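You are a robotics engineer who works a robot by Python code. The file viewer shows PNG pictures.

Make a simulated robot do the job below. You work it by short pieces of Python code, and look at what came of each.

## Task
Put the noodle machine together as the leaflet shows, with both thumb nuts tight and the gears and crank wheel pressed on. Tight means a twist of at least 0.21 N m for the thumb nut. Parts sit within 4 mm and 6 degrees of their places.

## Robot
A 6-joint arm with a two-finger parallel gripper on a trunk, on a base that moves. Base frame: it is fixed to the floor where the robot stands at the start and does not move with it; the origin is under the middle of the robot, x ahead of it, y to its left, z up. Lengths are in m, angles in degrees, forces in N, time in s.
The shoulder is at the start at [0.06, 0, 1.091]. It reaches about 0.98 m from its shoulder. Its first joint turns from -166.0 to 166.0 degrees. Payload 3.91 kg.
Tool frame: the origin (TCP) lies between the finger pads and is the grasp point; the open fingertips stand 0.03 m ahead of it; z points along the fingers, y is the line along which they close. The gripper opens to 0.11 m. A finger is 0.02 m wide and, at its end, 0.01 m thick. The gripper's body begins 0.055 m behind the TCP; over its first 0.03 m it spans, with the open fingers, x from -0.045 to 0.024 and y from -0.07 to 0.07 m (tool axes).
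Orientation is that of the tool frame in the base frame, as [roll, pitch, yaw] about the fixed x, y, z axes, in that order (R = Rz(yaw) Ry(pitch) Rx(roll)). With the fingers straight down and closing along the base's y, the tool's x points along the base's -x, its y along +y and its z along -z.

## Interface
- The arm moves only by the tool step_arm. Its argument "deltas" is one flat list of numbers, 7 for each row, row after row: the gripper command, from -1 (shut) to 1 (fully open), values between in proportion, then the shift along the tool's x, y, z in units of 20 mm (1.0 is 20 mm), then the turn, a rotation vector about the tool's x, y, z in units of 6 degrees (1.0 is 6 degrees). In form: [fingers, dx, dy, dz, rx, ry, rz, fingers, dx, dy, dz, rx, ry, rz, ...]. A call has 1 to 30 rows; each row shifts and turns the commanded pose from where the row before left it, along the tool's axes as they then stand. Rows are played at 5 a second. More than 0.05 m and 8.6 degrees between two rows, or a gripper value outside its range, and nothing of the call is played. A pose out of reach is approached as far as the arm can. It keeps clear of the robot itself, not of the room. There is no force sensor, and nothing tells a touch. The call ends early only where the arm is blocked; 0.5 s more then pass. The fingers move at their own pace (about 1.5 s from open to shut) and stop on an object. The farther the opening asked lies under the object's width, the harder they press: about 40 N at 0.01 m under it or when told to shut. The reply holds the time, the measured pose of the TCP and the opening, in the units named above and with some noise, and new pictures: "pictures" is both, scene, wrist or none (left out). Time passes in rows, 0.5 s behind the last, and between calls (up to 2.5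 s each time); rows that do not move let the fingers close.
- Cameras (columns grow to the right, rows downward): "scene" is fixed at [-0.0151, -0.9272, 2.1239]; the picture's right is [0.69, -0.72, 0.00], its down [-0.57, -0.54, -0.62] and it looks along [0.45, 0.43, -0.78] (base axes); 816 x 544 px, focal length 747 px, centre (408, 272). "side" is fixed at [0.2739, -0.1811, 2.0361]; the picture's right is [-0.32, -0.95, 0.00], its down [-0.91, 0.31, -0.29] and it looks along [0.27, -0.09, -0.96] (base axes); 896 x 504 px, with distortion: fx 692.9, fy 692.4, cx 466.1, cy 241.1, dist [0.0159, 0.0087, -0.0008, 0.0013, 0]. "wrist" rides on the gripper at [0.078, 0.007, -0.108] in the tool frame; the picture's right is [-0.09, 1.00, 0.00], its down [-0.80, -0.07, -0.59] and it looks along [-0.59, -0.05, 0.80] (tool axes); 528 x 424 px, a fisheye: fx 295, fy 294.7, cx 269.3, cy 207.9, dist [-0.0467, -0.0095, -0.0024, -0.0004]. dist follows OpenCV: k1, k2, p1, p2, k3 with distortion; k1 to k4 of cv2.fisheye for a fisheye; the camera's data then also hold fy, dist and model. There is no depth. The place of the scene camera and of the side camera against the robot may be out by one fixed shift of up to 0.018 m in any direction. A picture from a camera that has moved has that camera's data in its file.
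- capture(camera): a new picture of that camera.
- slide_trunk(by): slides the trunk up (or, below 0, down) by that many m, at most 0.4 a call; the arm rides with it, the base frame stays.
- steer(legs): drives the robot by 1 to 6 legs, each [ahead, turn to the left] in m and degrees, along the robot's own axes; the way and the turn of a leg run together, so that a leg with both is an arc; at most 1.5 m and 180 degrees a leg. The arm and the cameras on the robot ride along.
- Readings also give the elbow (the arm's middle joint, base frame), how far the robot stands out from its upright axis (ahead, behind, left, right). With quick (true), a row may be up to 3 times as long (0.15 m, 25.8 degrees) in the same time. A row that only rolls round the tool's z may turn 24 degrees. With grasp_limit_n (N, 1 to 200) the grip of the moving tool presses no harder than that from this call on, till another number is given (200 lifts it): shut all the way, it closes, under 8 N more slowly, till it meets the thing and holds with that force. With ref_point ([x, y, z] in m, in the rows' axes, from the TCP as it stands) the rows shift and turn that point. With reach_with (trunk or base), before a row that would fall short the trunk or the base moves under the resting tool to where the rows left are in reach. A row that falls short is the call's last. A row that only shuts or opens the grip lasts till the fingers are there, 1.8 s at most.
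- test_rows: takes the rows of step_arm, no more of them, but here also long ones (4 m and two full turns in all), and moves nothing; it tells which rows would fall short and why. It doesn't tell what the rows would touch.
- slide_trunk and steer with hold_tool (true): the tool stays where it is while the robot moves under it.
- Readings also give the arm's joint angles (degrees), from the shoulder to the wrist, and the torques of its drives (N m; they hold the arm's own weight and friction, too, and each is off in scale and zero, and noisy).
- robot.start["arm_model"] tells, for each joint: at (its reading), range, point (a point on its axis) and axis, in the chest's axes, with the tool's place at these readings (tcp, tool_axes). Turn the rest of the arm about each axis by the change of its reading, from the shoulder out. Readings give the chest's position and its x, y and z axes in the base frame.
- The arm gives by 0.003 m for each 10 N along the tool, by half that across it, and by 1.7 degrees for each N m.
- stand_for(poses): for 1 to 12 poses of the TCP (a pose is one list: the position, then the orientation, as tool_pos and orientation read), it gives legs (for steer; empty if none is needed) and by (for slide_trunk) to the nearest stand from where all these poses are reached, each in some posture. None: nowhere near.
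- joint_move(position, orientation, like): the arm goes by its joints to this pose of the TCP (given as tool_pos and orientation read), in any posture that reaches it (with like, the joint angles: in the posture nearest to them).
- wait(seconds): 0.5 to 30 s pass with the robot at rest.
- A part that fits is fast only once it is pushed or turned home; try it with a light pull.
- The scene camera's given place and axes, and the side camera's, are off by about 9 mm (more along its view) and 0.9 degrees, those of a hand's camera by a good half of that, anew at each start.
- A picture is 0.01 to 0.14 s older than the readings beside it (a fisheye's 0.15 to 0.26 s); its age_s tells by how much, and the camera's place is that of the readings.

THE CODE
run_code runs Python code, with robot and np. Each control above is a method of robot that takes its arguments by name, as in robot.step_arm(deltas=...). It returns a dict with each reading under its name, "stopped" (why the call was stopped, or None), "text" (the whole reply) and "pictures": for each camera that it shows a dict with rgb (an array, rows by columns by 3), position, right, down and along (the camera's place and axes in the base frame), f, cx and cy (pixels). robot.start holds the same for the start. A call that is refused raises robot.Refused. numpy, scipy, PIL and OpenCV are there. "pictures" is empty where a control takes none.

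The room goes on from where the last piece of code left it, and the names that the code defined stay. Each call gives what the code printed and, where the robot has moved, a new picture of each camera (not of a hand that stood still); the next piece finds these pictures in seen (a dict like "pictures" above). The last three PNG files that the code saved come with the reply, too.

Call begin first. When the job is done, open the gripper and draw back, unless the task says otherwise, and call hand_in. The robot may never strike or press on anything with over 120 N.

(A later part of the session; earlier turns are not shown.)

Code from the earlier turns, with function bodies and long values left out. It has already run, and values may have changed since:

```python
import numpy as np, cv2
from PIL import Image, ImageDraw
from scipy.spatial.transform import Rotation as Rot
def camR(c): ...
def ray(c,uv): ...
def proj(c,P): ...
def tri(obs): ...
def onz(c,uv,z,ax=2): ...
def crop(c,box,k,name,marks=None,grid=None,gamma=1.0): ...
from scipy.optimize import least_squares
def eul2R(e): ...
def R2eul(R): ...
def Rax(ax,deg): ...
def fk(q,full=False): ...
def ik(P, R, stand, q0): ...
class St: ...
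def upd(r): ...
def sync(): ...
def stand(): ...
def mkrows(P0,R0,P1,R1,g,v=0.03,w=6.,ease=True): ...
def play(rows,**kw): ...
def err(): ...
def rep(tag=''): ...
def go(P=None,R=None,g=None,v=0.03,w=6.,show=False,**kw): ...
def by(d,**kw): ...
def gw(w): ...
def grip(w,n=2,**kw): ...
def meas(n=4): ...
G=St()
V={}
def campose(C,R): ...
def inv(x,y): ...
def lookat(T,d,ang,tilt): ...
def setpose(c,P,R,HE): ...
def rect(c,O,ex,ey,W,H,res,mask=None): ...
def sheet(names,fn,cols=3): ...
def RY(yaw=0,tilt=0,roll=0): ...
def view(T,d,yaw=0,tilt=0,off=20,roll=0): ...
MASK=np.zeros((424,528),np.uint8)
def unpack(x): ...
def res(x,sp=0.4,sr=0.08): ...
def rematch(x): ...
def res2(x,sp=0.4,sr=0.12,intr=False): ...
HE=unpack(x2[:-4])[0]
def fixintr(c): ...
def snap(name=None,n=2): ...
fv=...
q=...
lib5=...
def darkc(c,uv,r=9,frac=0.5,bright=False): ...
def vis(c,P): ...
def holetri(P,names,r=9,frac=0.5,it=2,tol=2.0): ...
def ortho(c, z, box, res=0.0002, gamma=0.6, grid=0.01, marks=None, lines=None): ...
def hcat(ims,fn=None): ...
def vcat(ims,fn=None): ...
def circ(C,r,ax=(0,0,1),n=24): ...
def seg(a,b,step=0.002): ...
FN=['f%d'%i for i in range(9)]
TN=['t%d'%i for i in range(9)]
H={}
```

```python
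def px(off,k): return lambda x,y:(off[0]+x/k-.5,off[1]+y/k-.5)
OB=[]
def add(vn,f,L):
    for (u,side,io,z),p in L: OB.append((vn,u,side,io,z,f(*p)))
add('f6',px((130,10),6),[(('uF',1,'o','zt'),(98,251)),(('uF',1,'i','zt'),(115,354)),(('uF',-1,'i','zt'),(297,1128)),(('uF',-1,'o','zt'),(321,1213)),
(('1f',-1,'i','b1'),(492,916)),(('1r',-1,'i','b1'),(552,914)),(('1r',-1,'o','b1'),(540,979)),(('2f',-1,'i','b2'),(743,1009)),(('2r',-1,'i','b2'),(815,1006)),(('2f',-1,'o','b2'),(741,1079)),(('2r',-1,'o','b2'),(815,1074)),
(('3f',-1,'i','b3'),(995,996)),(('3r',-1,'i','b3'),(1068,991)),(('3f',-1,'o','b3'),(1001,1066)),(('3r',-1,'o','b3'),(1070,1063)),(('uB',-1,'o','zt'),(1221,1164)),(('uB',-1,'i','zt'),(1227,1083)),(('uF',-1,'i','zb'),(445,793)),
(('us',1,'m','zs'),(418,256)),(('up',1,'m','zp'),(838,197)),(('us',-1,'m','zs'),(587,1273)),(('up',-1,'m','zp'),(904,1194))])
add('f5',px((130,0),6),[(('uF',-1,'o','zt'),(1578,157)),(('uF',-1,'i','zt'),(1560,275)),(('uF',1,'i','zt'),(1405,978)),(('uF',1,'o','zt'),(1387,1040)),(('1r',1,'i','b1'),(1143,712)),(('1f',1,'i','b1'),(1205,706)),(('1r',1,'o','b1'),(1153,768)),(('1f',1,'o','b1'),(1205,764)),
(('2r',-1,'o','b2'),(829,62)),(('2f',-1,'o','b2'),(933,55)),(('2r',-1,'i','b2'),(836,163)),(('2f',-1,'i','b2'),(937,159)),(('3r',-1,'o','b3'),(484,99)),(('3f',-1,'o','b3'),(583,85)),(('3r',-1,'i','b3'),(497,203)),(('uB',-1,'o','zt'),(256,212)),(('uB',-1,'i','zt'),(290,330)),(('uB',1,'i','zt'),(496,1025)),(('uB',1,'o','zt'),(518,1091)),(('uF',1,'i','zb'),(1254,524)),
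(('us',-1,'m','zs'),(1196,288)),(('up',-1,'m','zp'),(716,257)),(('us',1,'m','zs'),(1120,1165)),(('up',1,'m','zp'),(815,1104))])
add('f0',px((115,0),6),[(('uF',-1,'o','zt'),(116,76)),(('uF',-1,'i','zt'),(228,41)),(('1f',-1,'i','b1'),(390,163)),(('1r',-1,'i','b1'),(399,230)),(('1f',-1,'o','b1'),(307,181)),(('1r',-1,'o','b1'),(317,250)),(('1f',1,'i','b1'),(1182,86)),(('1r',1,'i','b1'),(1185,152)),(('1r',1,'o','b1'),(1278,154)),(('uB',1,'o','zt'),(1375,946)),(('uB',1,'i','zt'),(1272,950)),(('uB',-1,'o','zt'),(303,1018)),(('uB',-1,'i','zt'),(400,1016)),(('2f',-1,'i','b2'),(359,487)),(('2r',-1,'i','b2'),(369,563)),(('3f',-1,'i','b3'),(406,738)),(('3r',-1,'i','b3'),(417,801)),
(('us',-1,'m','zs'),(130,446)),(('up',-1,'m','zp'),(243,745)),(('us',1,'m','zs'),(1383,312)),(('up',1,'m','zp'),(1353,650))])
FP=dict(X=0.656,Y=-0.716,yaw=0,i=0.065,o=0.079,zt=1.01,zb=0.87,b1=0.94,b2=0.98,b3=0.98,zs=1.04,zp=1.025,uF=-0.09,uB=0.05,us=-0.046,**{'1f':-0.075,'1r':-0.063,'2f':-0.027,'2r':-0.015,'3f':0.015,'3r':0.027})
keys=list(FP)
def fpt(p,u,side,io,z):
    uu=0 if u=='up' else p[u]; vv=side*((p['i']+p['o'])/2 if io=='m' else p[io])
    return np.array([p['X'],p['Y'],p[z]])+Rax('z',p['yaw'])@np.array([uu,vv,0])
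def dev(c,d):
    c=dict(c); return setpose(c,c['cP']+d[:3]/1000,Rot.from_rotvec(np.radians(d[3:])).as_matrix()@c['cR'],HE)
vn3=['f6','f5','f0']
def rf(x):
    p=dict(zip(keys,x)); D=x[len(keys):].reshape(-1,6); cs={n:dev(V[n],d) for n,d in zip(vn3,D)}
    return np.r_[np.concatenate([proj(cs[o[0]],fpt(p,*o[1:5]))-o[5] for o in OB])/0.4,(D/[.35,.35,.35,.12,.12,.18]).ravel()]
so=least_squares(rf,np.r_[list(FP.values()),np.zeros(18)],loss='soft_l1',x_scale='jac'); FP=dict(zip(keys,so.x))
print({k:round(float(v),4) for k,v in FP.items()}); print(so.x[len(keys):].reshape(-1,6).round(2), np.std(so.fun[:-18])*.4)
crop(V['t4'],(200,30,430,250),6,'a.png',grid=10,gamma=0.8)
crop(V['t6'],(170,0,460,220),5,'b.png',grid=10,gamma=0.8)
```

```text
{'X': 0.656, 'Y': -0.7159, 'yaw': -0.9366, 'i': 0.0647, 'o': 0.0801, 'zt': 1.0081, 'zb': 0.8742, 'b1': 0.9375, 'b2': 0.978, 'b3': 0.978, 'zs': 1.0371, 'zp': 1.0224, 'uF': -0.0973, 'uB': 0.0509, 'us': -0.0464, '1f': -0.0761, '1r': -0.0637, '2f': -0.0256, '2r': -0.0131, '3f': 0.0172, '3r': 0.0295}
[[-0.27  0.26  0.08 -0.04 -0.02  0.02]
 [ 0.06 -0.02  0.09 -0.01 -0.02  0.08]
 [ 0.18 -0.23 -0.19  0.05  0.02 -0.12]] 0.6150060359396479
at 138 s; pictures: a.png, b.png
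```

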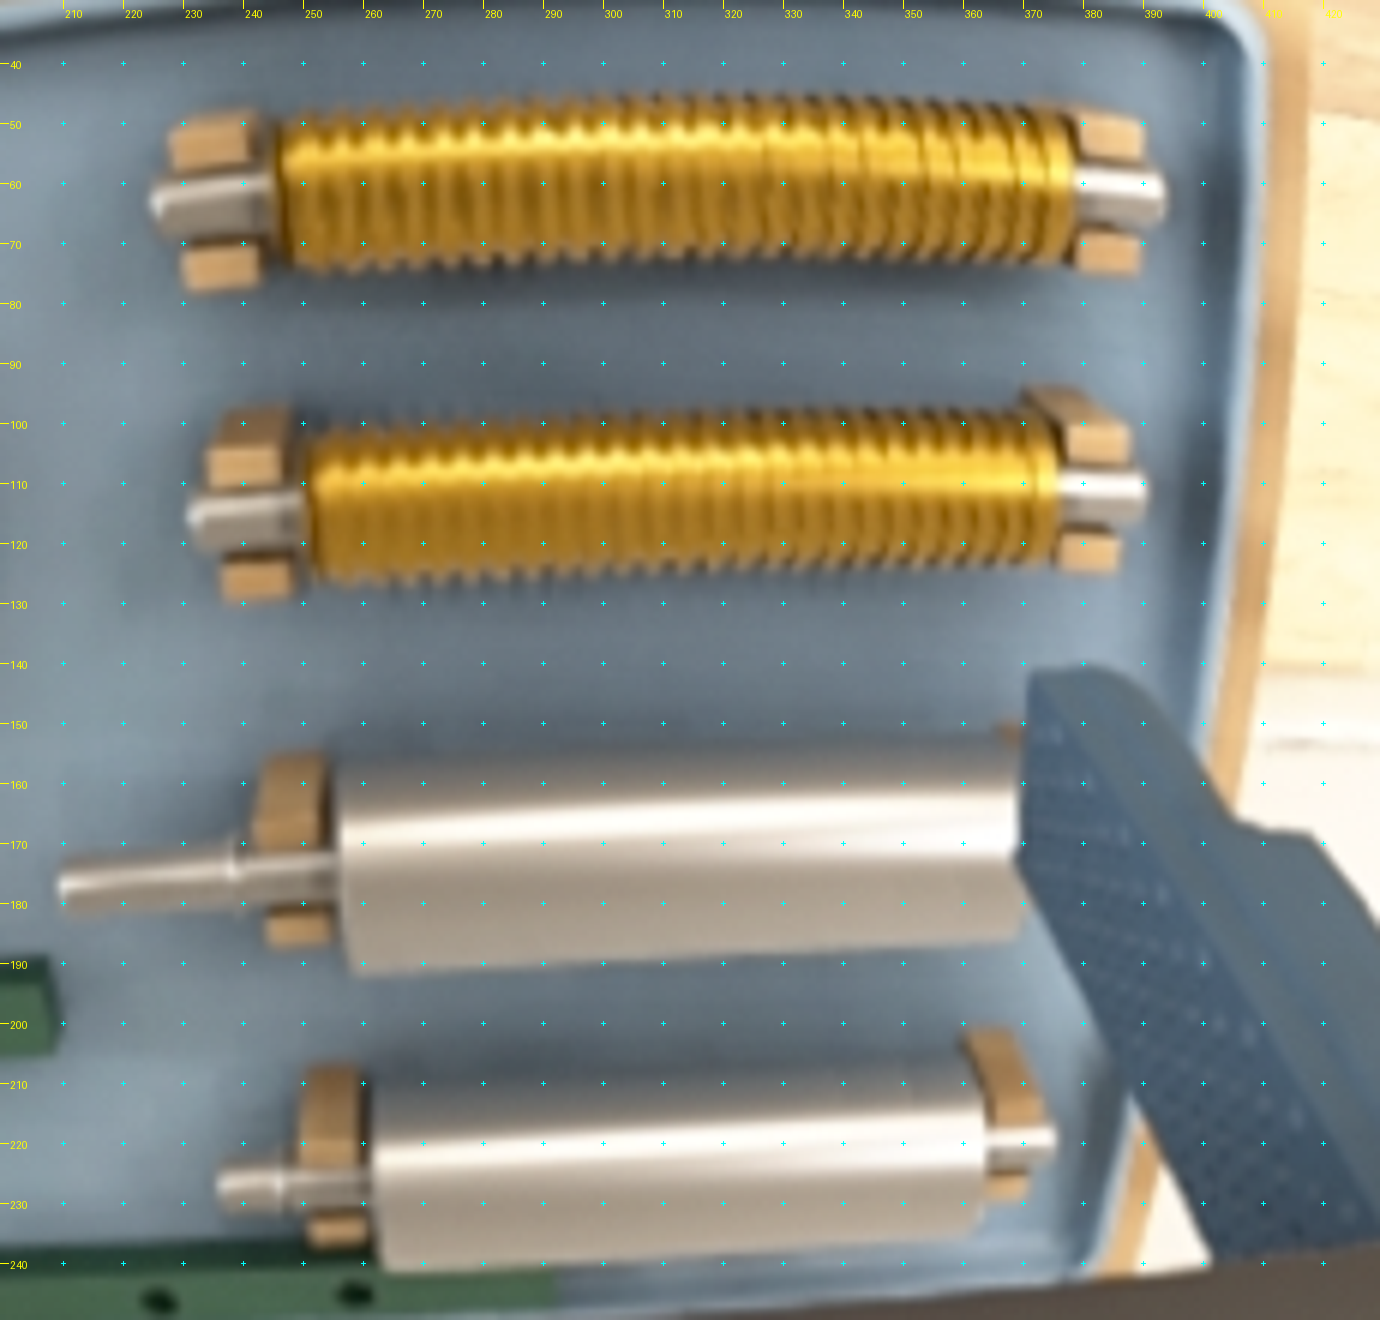

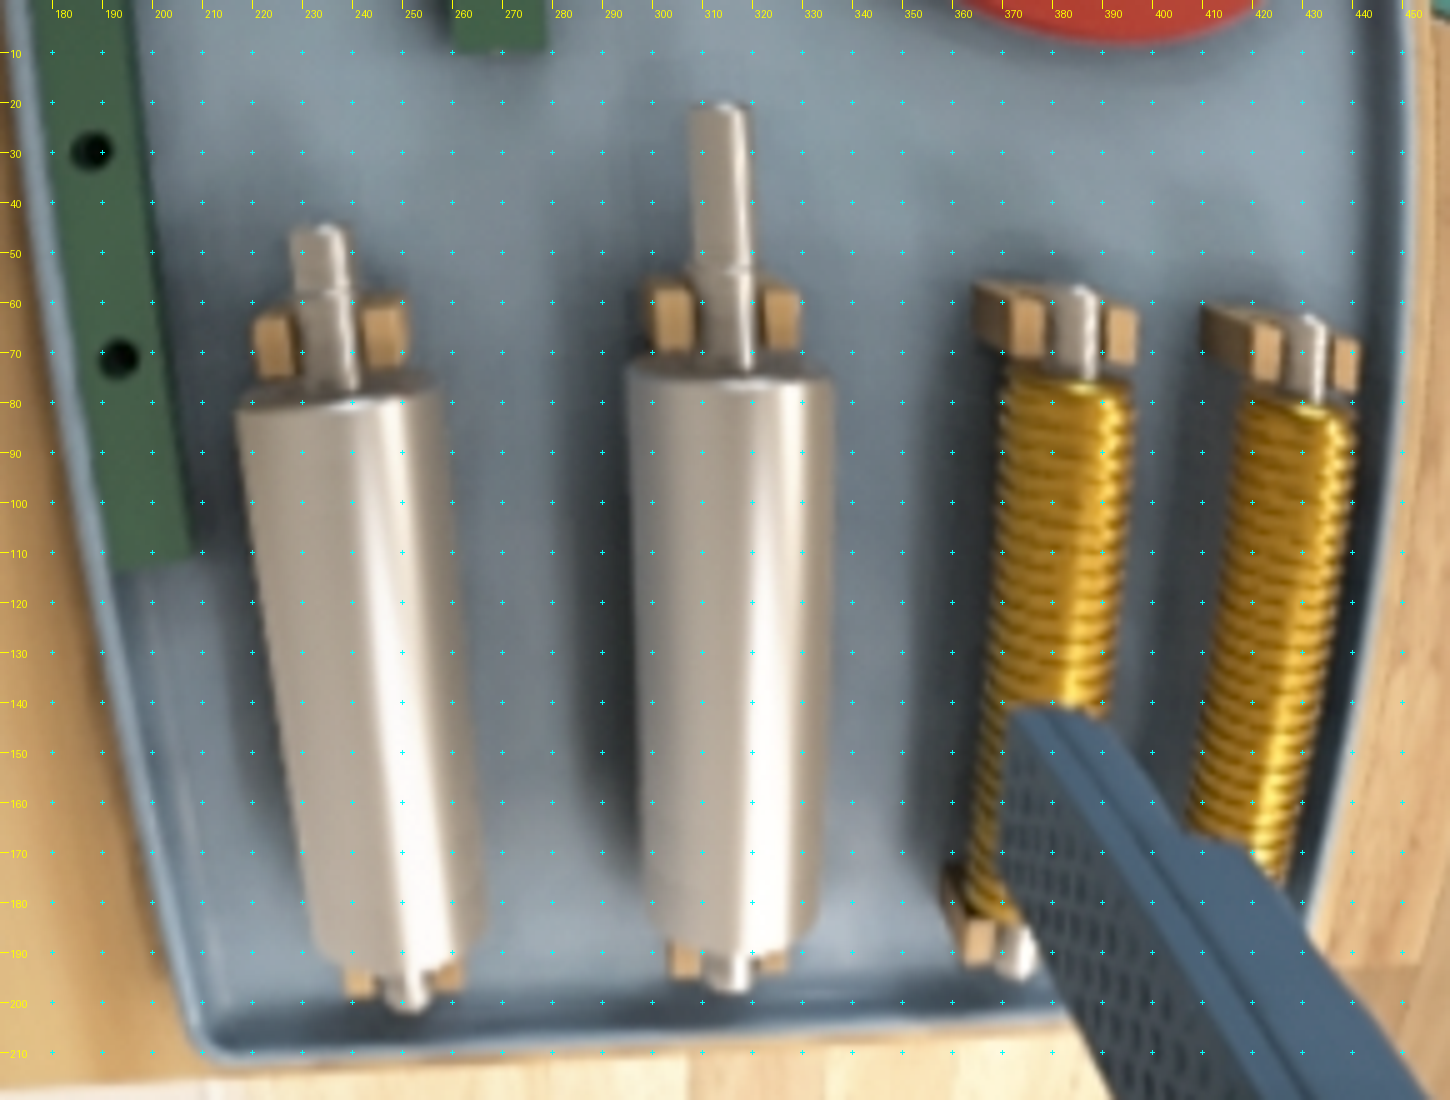

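```python
f4=px((200,30),6); f6=px((170,0),5)
print(tri([(V['t4'],f4(55,885)),(V['t6'],f6(718,103))]))
print(tri([(V['t4'],f4(216,1186)),(V['t6'],f6(318,226))]))
print(tri([(V['t4'],f4(186,516)),(V['t6'],f6(1075,288))]))
print(tri([(V['t4'],f4(150,203)),(V['t6'],f6(1305,317))]))
z=0.897
box=(0.50,0.625,0.07,0.27)
vcat([ortho(V['t4'],z,box,gamma=.9),ortho(V['t5'],z,box,gamma=.9)],'a.png')
box=(0.63,0.765,0.03,0.27)
vcat([ortho(V['t3'],z,box,gamma=.9),ortho(V['t6'],z,box,gamma=.9)],'b.png')
```

```text
(array([0.6506, 0.0772, 0.8819]), [array([0.9, 0.2]), array([ 0.4, -0.9])])
(array([0.7261, 0.0966, 0.8829]), [array([0.7, 0.2]), array([ 0.3, -0.9])])
(array([0.5806, 0.113 , 0.8826]), [array([1. , 0.3]), array([ 0.4, -0.9])])
(array([0.5255, 0.114 , 0.8822]), [array([0.9, 0.2]), array([ 0.3, -0.6])])
at 138 s; pictures: a.png, b.png
```

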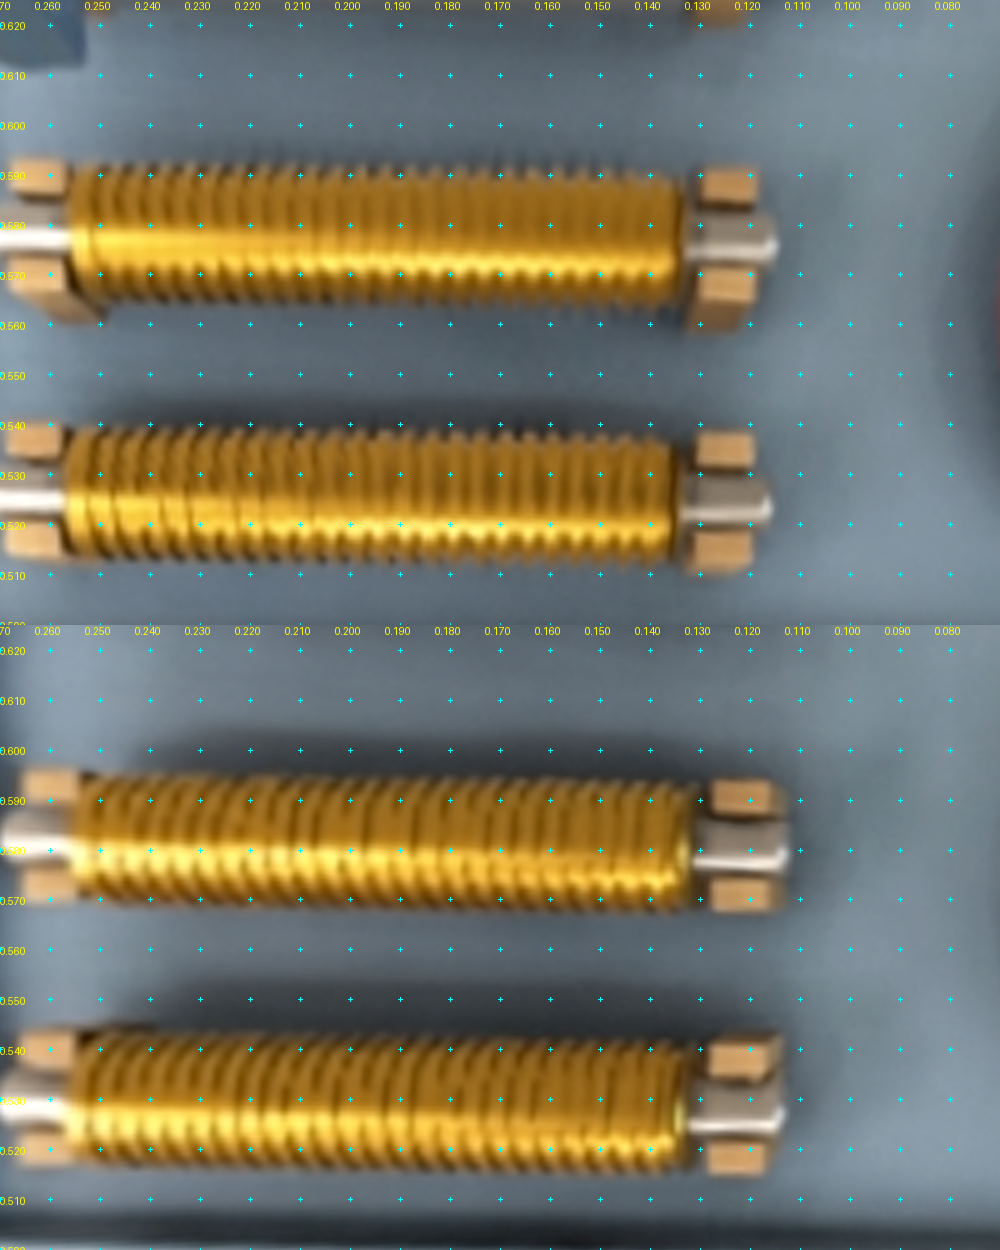

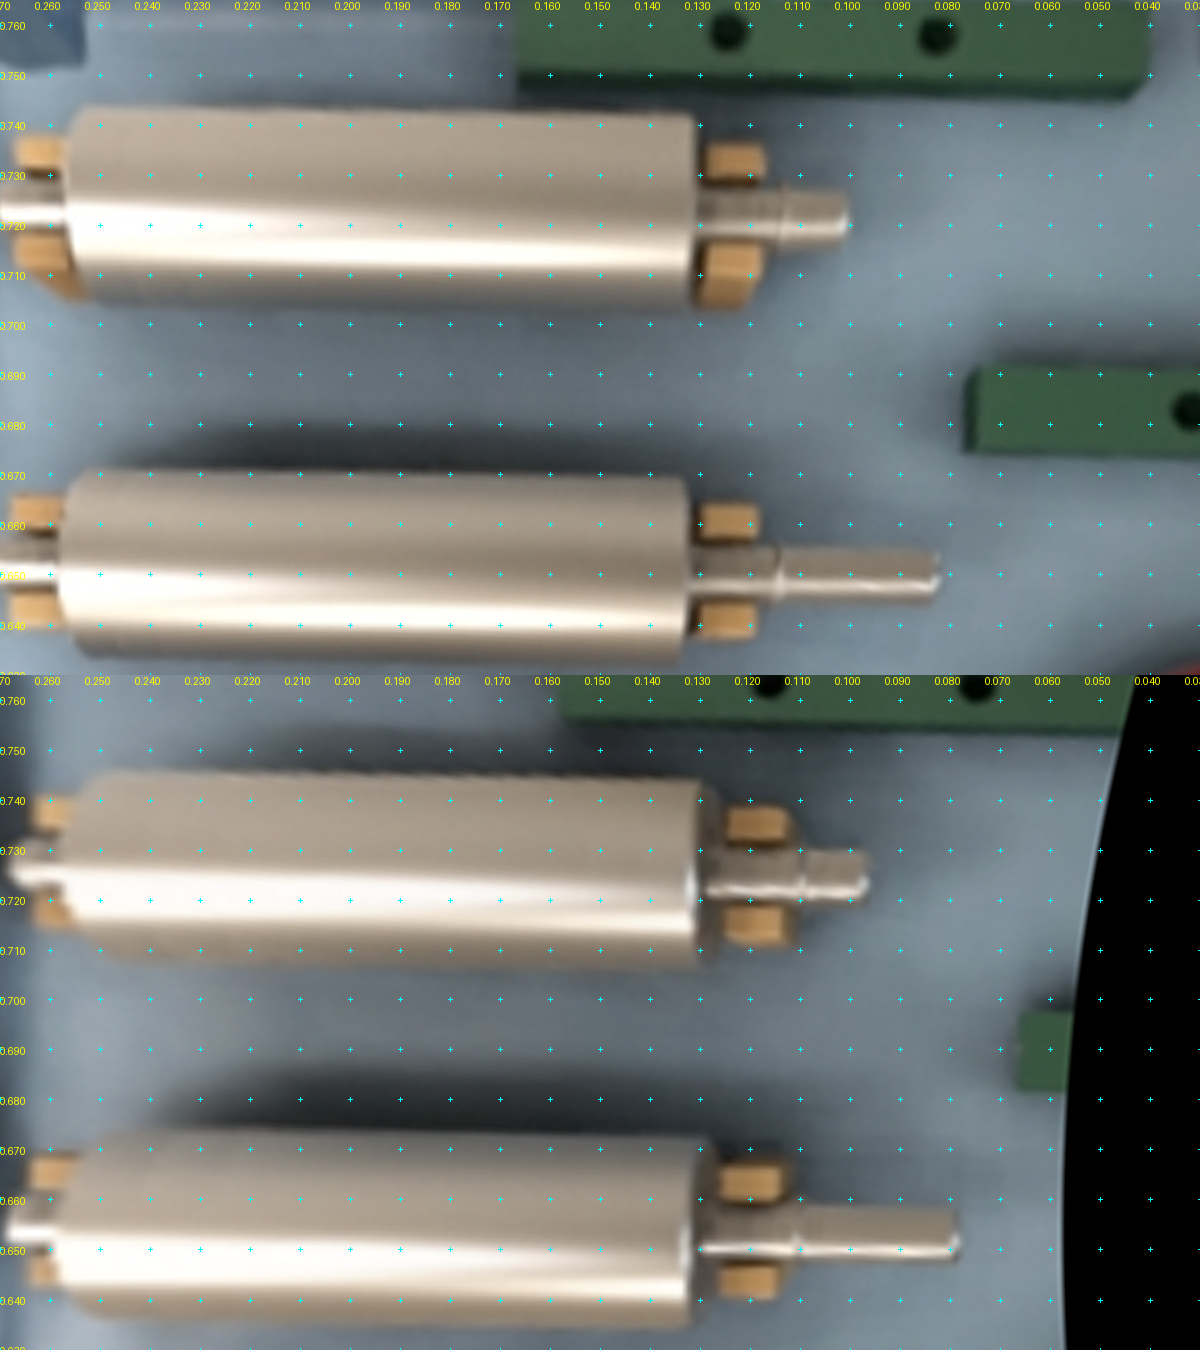

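```python
z=0.882
box=(0.505,0.605,0.10,0.29)
vcat([ortho(V['t4'],z,box,gamma=.9),ortho(V['t5'],z,box,gamma=.9)],'a.png')
box=(0.625,0.80,0.0,0.29)
vcat([ortho(V['t3'],z,box,gamma=.9,res=0.00025),ortho(V['t6'],z,box,gamma=.9,res=0.00025)],'b.png')
```

```text
at 138 s; pictures: a.png, b.png
```

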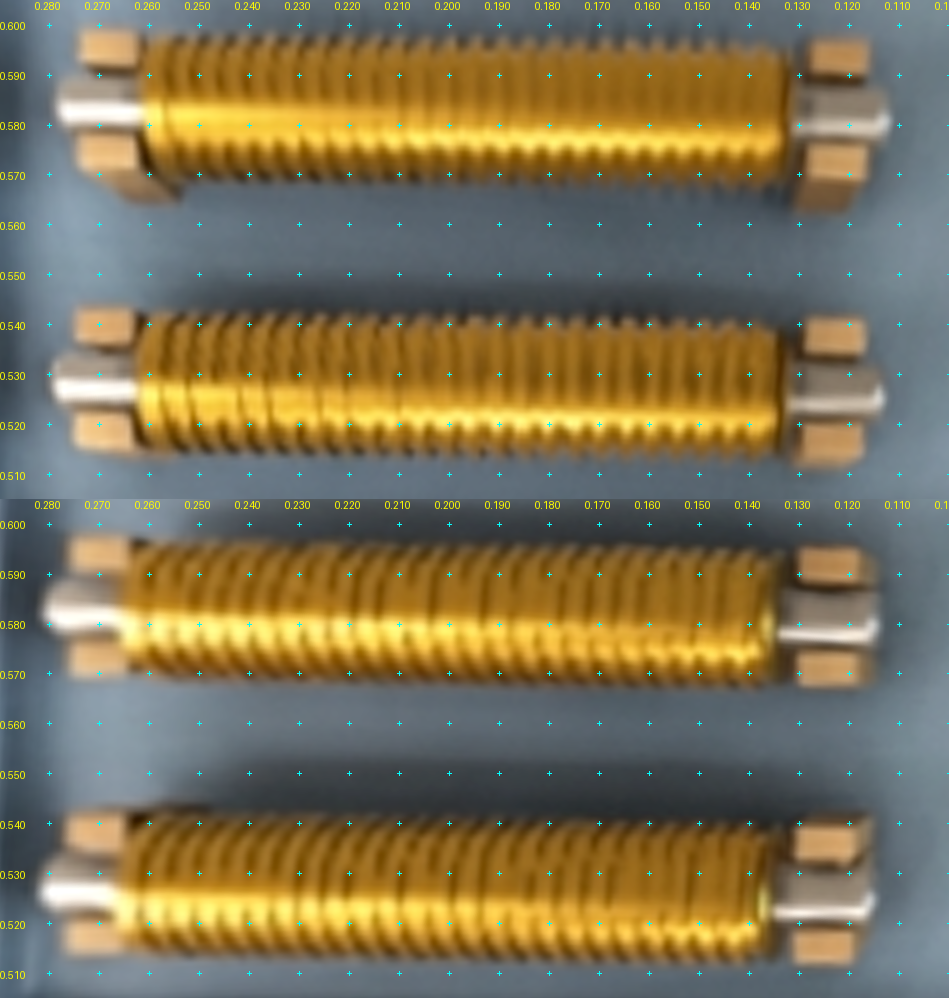

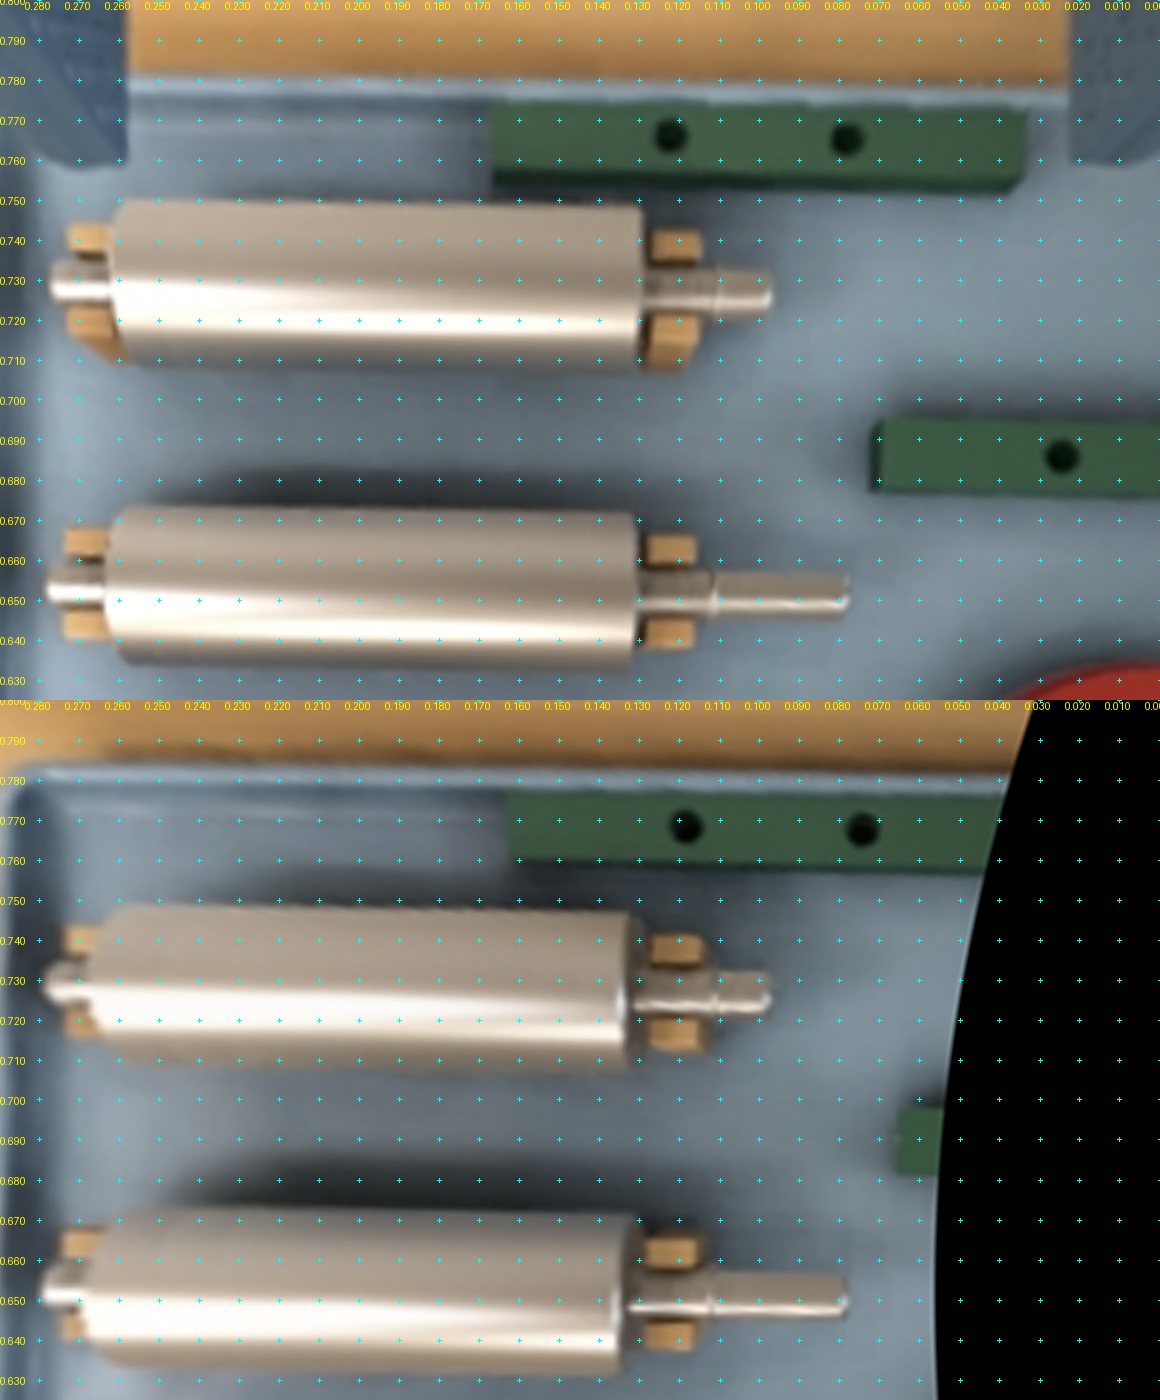

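```python
YAW=-0.93
def cylpts(C,ax,segs,c):
    # silhouette and end circles of coaxial cylinders; segs=(a,b,r)
    ax=np.array(ax,float); C=np.array(C,float); out=[]
    for a,b,r in segs:
        d=C-c['position']; d-=ax*(d@ax); L=np.linalg.norm(d); d/=L; s_=np.cross(ax,d)
        for sg in(-1,1):
            o=sg*s_*r*np.sqrt(1-(r/L)**2)-d*r*r/L; out+=list(seg(C+ax*a+o,C+ax*b+o,0.004))
        for e in(a,b): out+=list(circ(C+ax*e,r,ax,16))
    return np.array(out)
CUT=[(-0.06,0.06,0.0135),(-0.081,-0.06,0.0058),(0.06,0.081,0.0058)]
AX=Rax('z',YAW)@np.array([0,1.,0])
go([0.6,-0.6,1.17],RY(0),w=8); go([0.55,-0.1,1.17],RY(45),w=8); go([0.527,0.1953,1.05],RY(90+YAW),g=gw(0.042),w=8)
go([0.527,0.1953,0.96]); meas(1); rep(); c=snap('c1pre')
crop(c,(150,20,400,260),5,'a.png',marks=proj(c,cylpts([0.527,0.1953,0.886],AX,CUT,c)),grid=20)
```

```text
cmd [0.527  0.1953 0.96  ] err mm [-0.1  1.  -1.7] deg [-0.1   0.    0.03] w 0.0413 q [-55.  42.   0.  85.   0.  52. -35.] tq [  1.49 -20.19  -0.56  -7.75   0.11   0.05   0.  ]
at 151 s; pictures: scene, wrist, side, a.png
```

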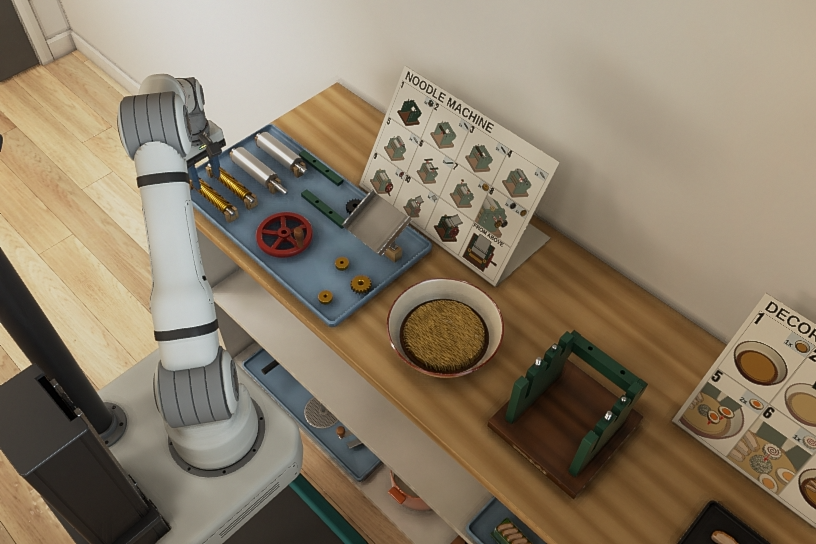

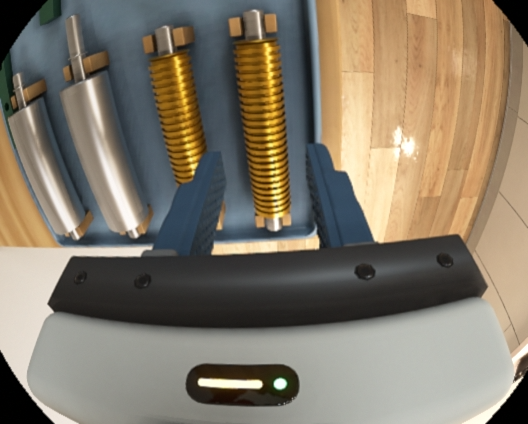

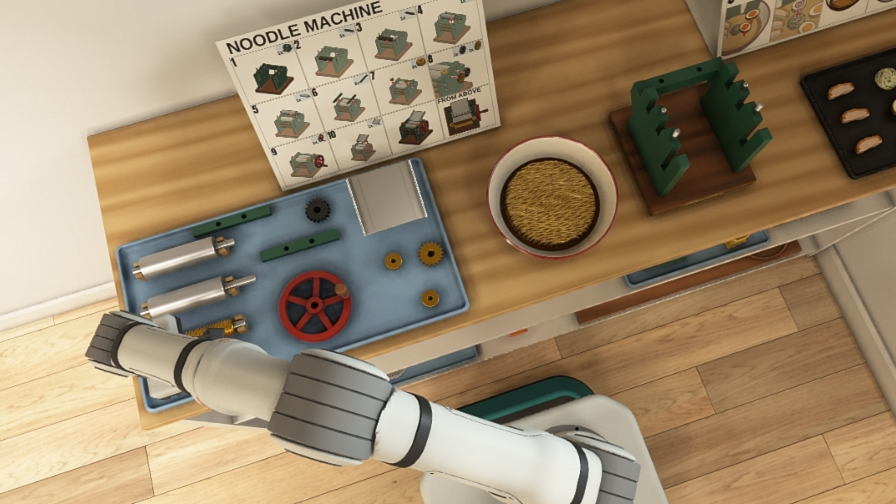

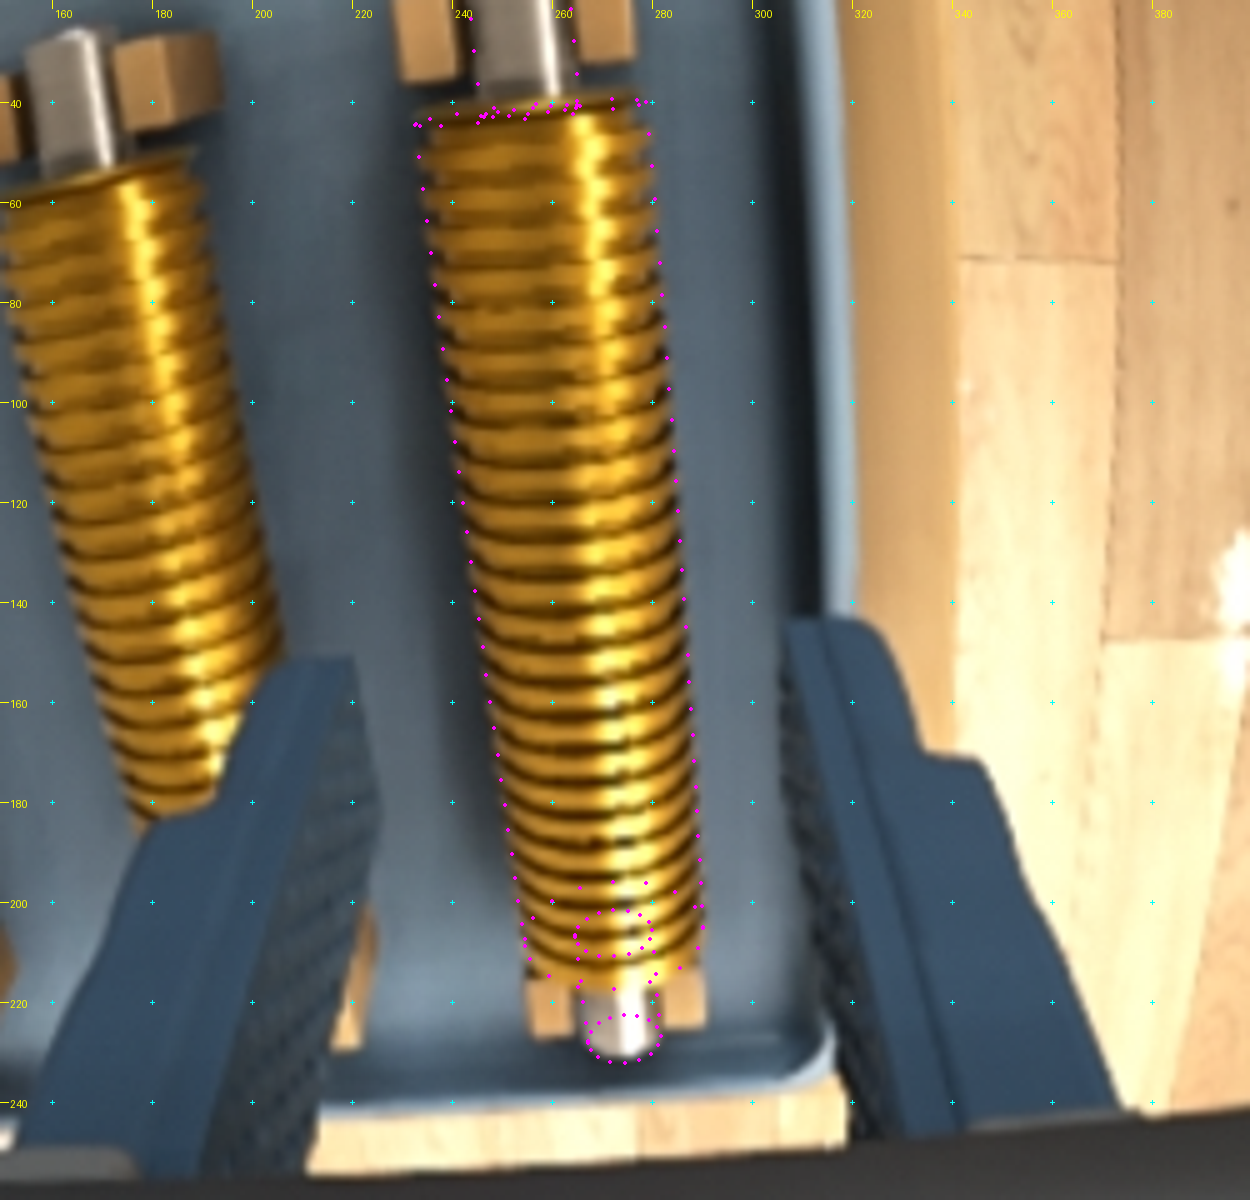

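```python
go([0.527,0.1953,0.908],v=0.015); meas(1); rep('at')
grip(0.0,3); meas(1); rep('gripped')
by([0,0,0.03],v=0.008); by([0,0,0.08]); meas(2); rep('up'); c=snap('c1up')
def inhand(c,dz,segs,dx=0,dy=0): return proj(c,cylpts(c['cP']+c['cR']@np.array([dx,dy,dz]),-c['cR'][:,0],segs,c))
crop(c,(150,0,400,260),5,'a.png',marks=inhand(c,0.022,CUT),grid=20)
```

```text
at cmd [0.527  0.1953 0.908 ] err mm [ 0.8 -0.7 -1.3] deg [-0.1   0.    0.03] w 0.0413 q [-55.  47.   0.  86.   0.  47. -35.] tq [  1.57 -21.54  -0.55  -6.98   0.14   0.21   0.01]
gripped cmd [0.527  0.1953 0.908 ] err mm [ 0.9 -0.5 -1.8] deg [-0.1   0.1   0.03] w 0.0273 q [-55.  47.   0.  86.   0.  47. -35.] tq [  1.69 -21.22  -0.53  -6.88   0.22  -0.2   -0.09]
up cmd [0.527  0.1953 1.018 ] err mm [-0.4  1.7 -2.6] deg [-0.2   0.1   0.03] w 0.0273 q [-55.  38.   0.  83.   0.  59. -35.] tq [  1.68 -23.35  -0.36 -10.41   0.15   0.2    0.01]
at 159 s; pictures: scene, wrist, side, a.png
```

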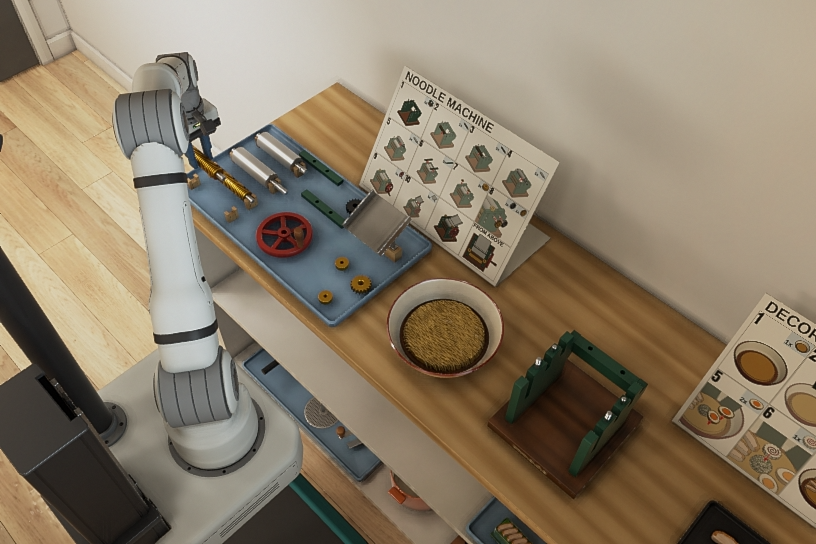

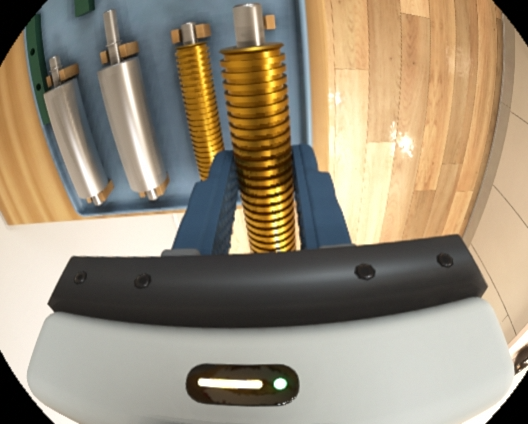

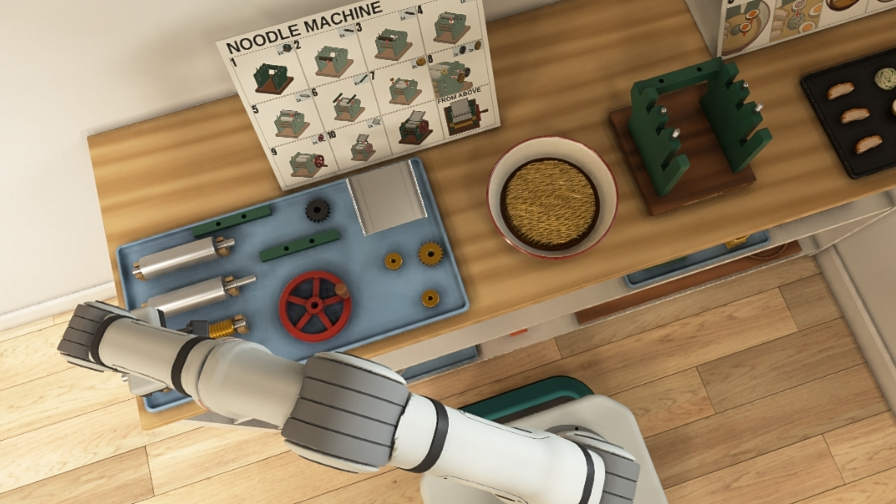

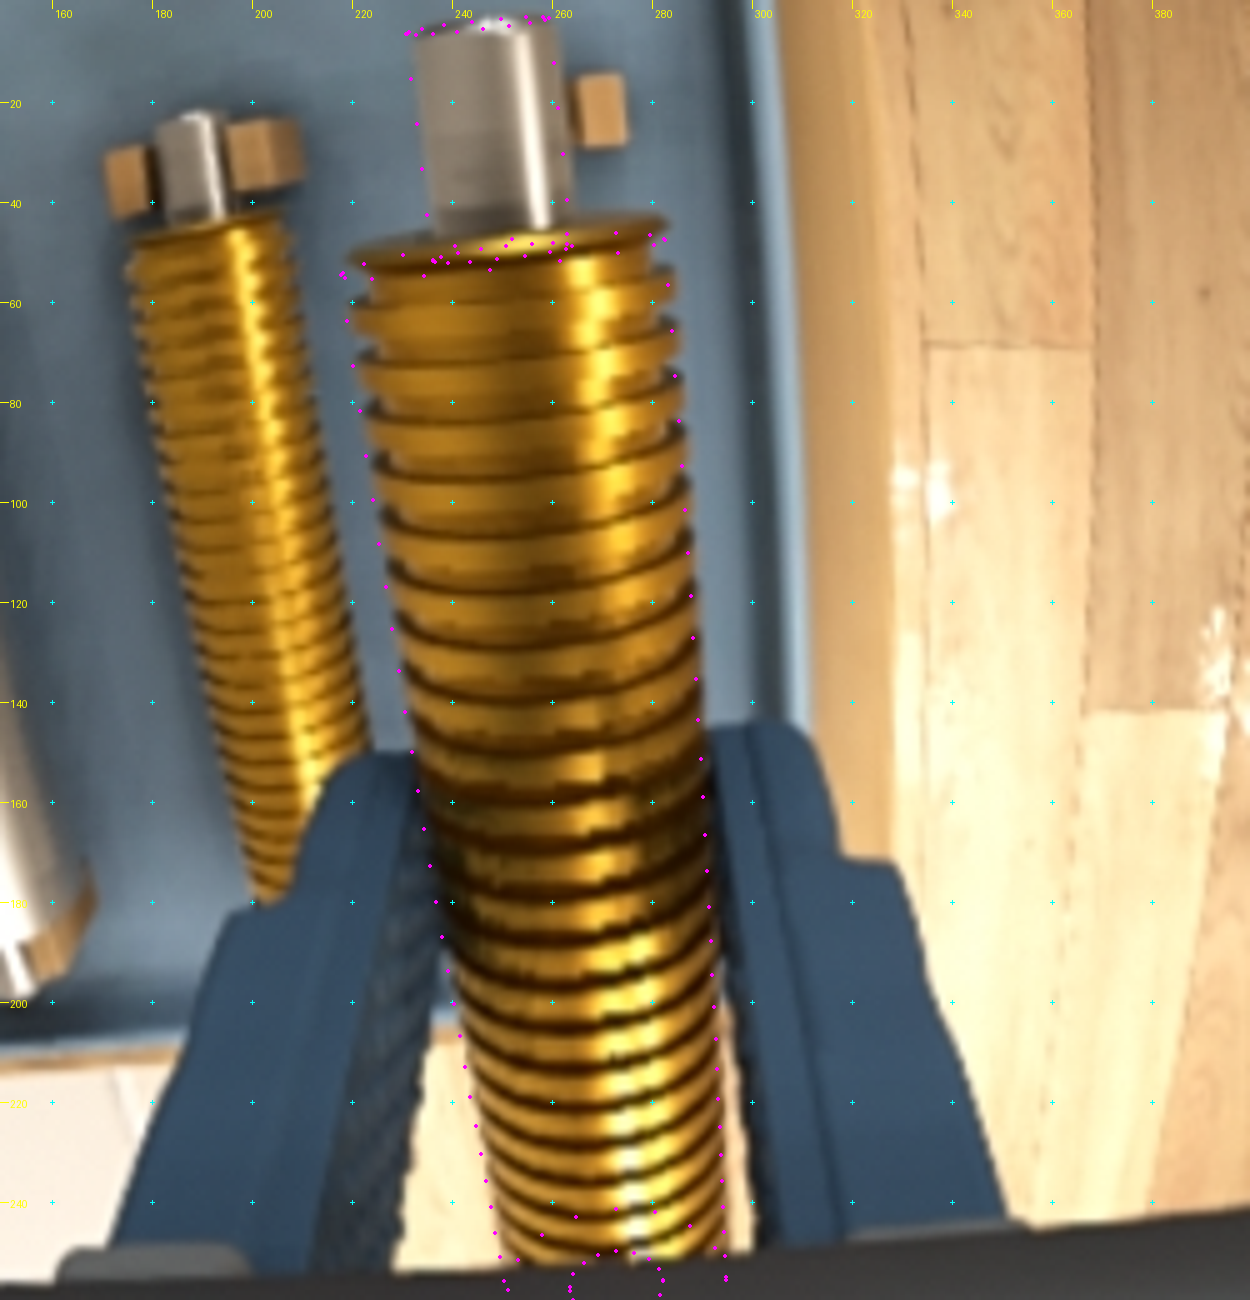

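```python
def FW(u,v,z): return np.array([FP['X'],FP['Y'],z])+Rax('z',FP['yaw'])@np.array([u,v,0])
def framepts():
    p=FP; out=[]
    for sg in(-1,1):
        for v in(p['i'],p['o']):
            prof=[(p['uF'],p['zt']),(p['1f'],p['zt']),(p['1f'],p['b1']),(p['1r'],p['b1']),(p['1r'],p['zt']),(p['2f'],p['zt']),(p['2f'],p['b2']),(p['2r'],p['b2']),(p['2r'],p['zt']),(p['3f'],p['zt']),(p['3f'],p['b3']),(p['3r'],p['b3']),(p['3r'],p['zt']),(p['uB'],p['zt'])]
            for a,b in zip(prof[:-1],prof[1:]): out+=list(seg(FW(a[0],sg*v,a[1]),FW(b[0],sg*v,b[1]),0.004))
        vm=sg*(p['i']+p['o'])/2
        out+=list(circ(FW(p['us'],vm,p['zs']),0.004,n=12))+list(circ(FW(0,vm,p['zp']),0.004,n=12))
    return np.array(out)
U1=(FP['1f']+FP['1r'])/2; U2=(FP['2f']+FP['2r'])/2; U3=(FP['3f']+FP['3r'])/2
RF=RY(90+FP['yaw'])
go([0.527,0.15,1.13]); go([0.55,-0.3,1.14]); go(FW(U1,0,1.12),RF); go(FW(U1,0,1.055),v=0.015); meas(2); rep(); c=snap('c1above')
crop(c,(100,0,400,260),5,'a.png',marks=proj(c,framepts()),grid=20,gamma=.7)
```

```text
cmd [ 0.5861 -0.7148  1.055 ] err mm [ 1.1  0.9 -1.8] deg [-0.1   0.1   0.04] w 0.0273 q [  44.   32.    0.   87.   -0.   60. -134.] tq [  1.57 -21.76  -0.64 -10.62   0.08   0.18   0.04]
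at 173 s; pictures: scene, wrist, side, a.png
```

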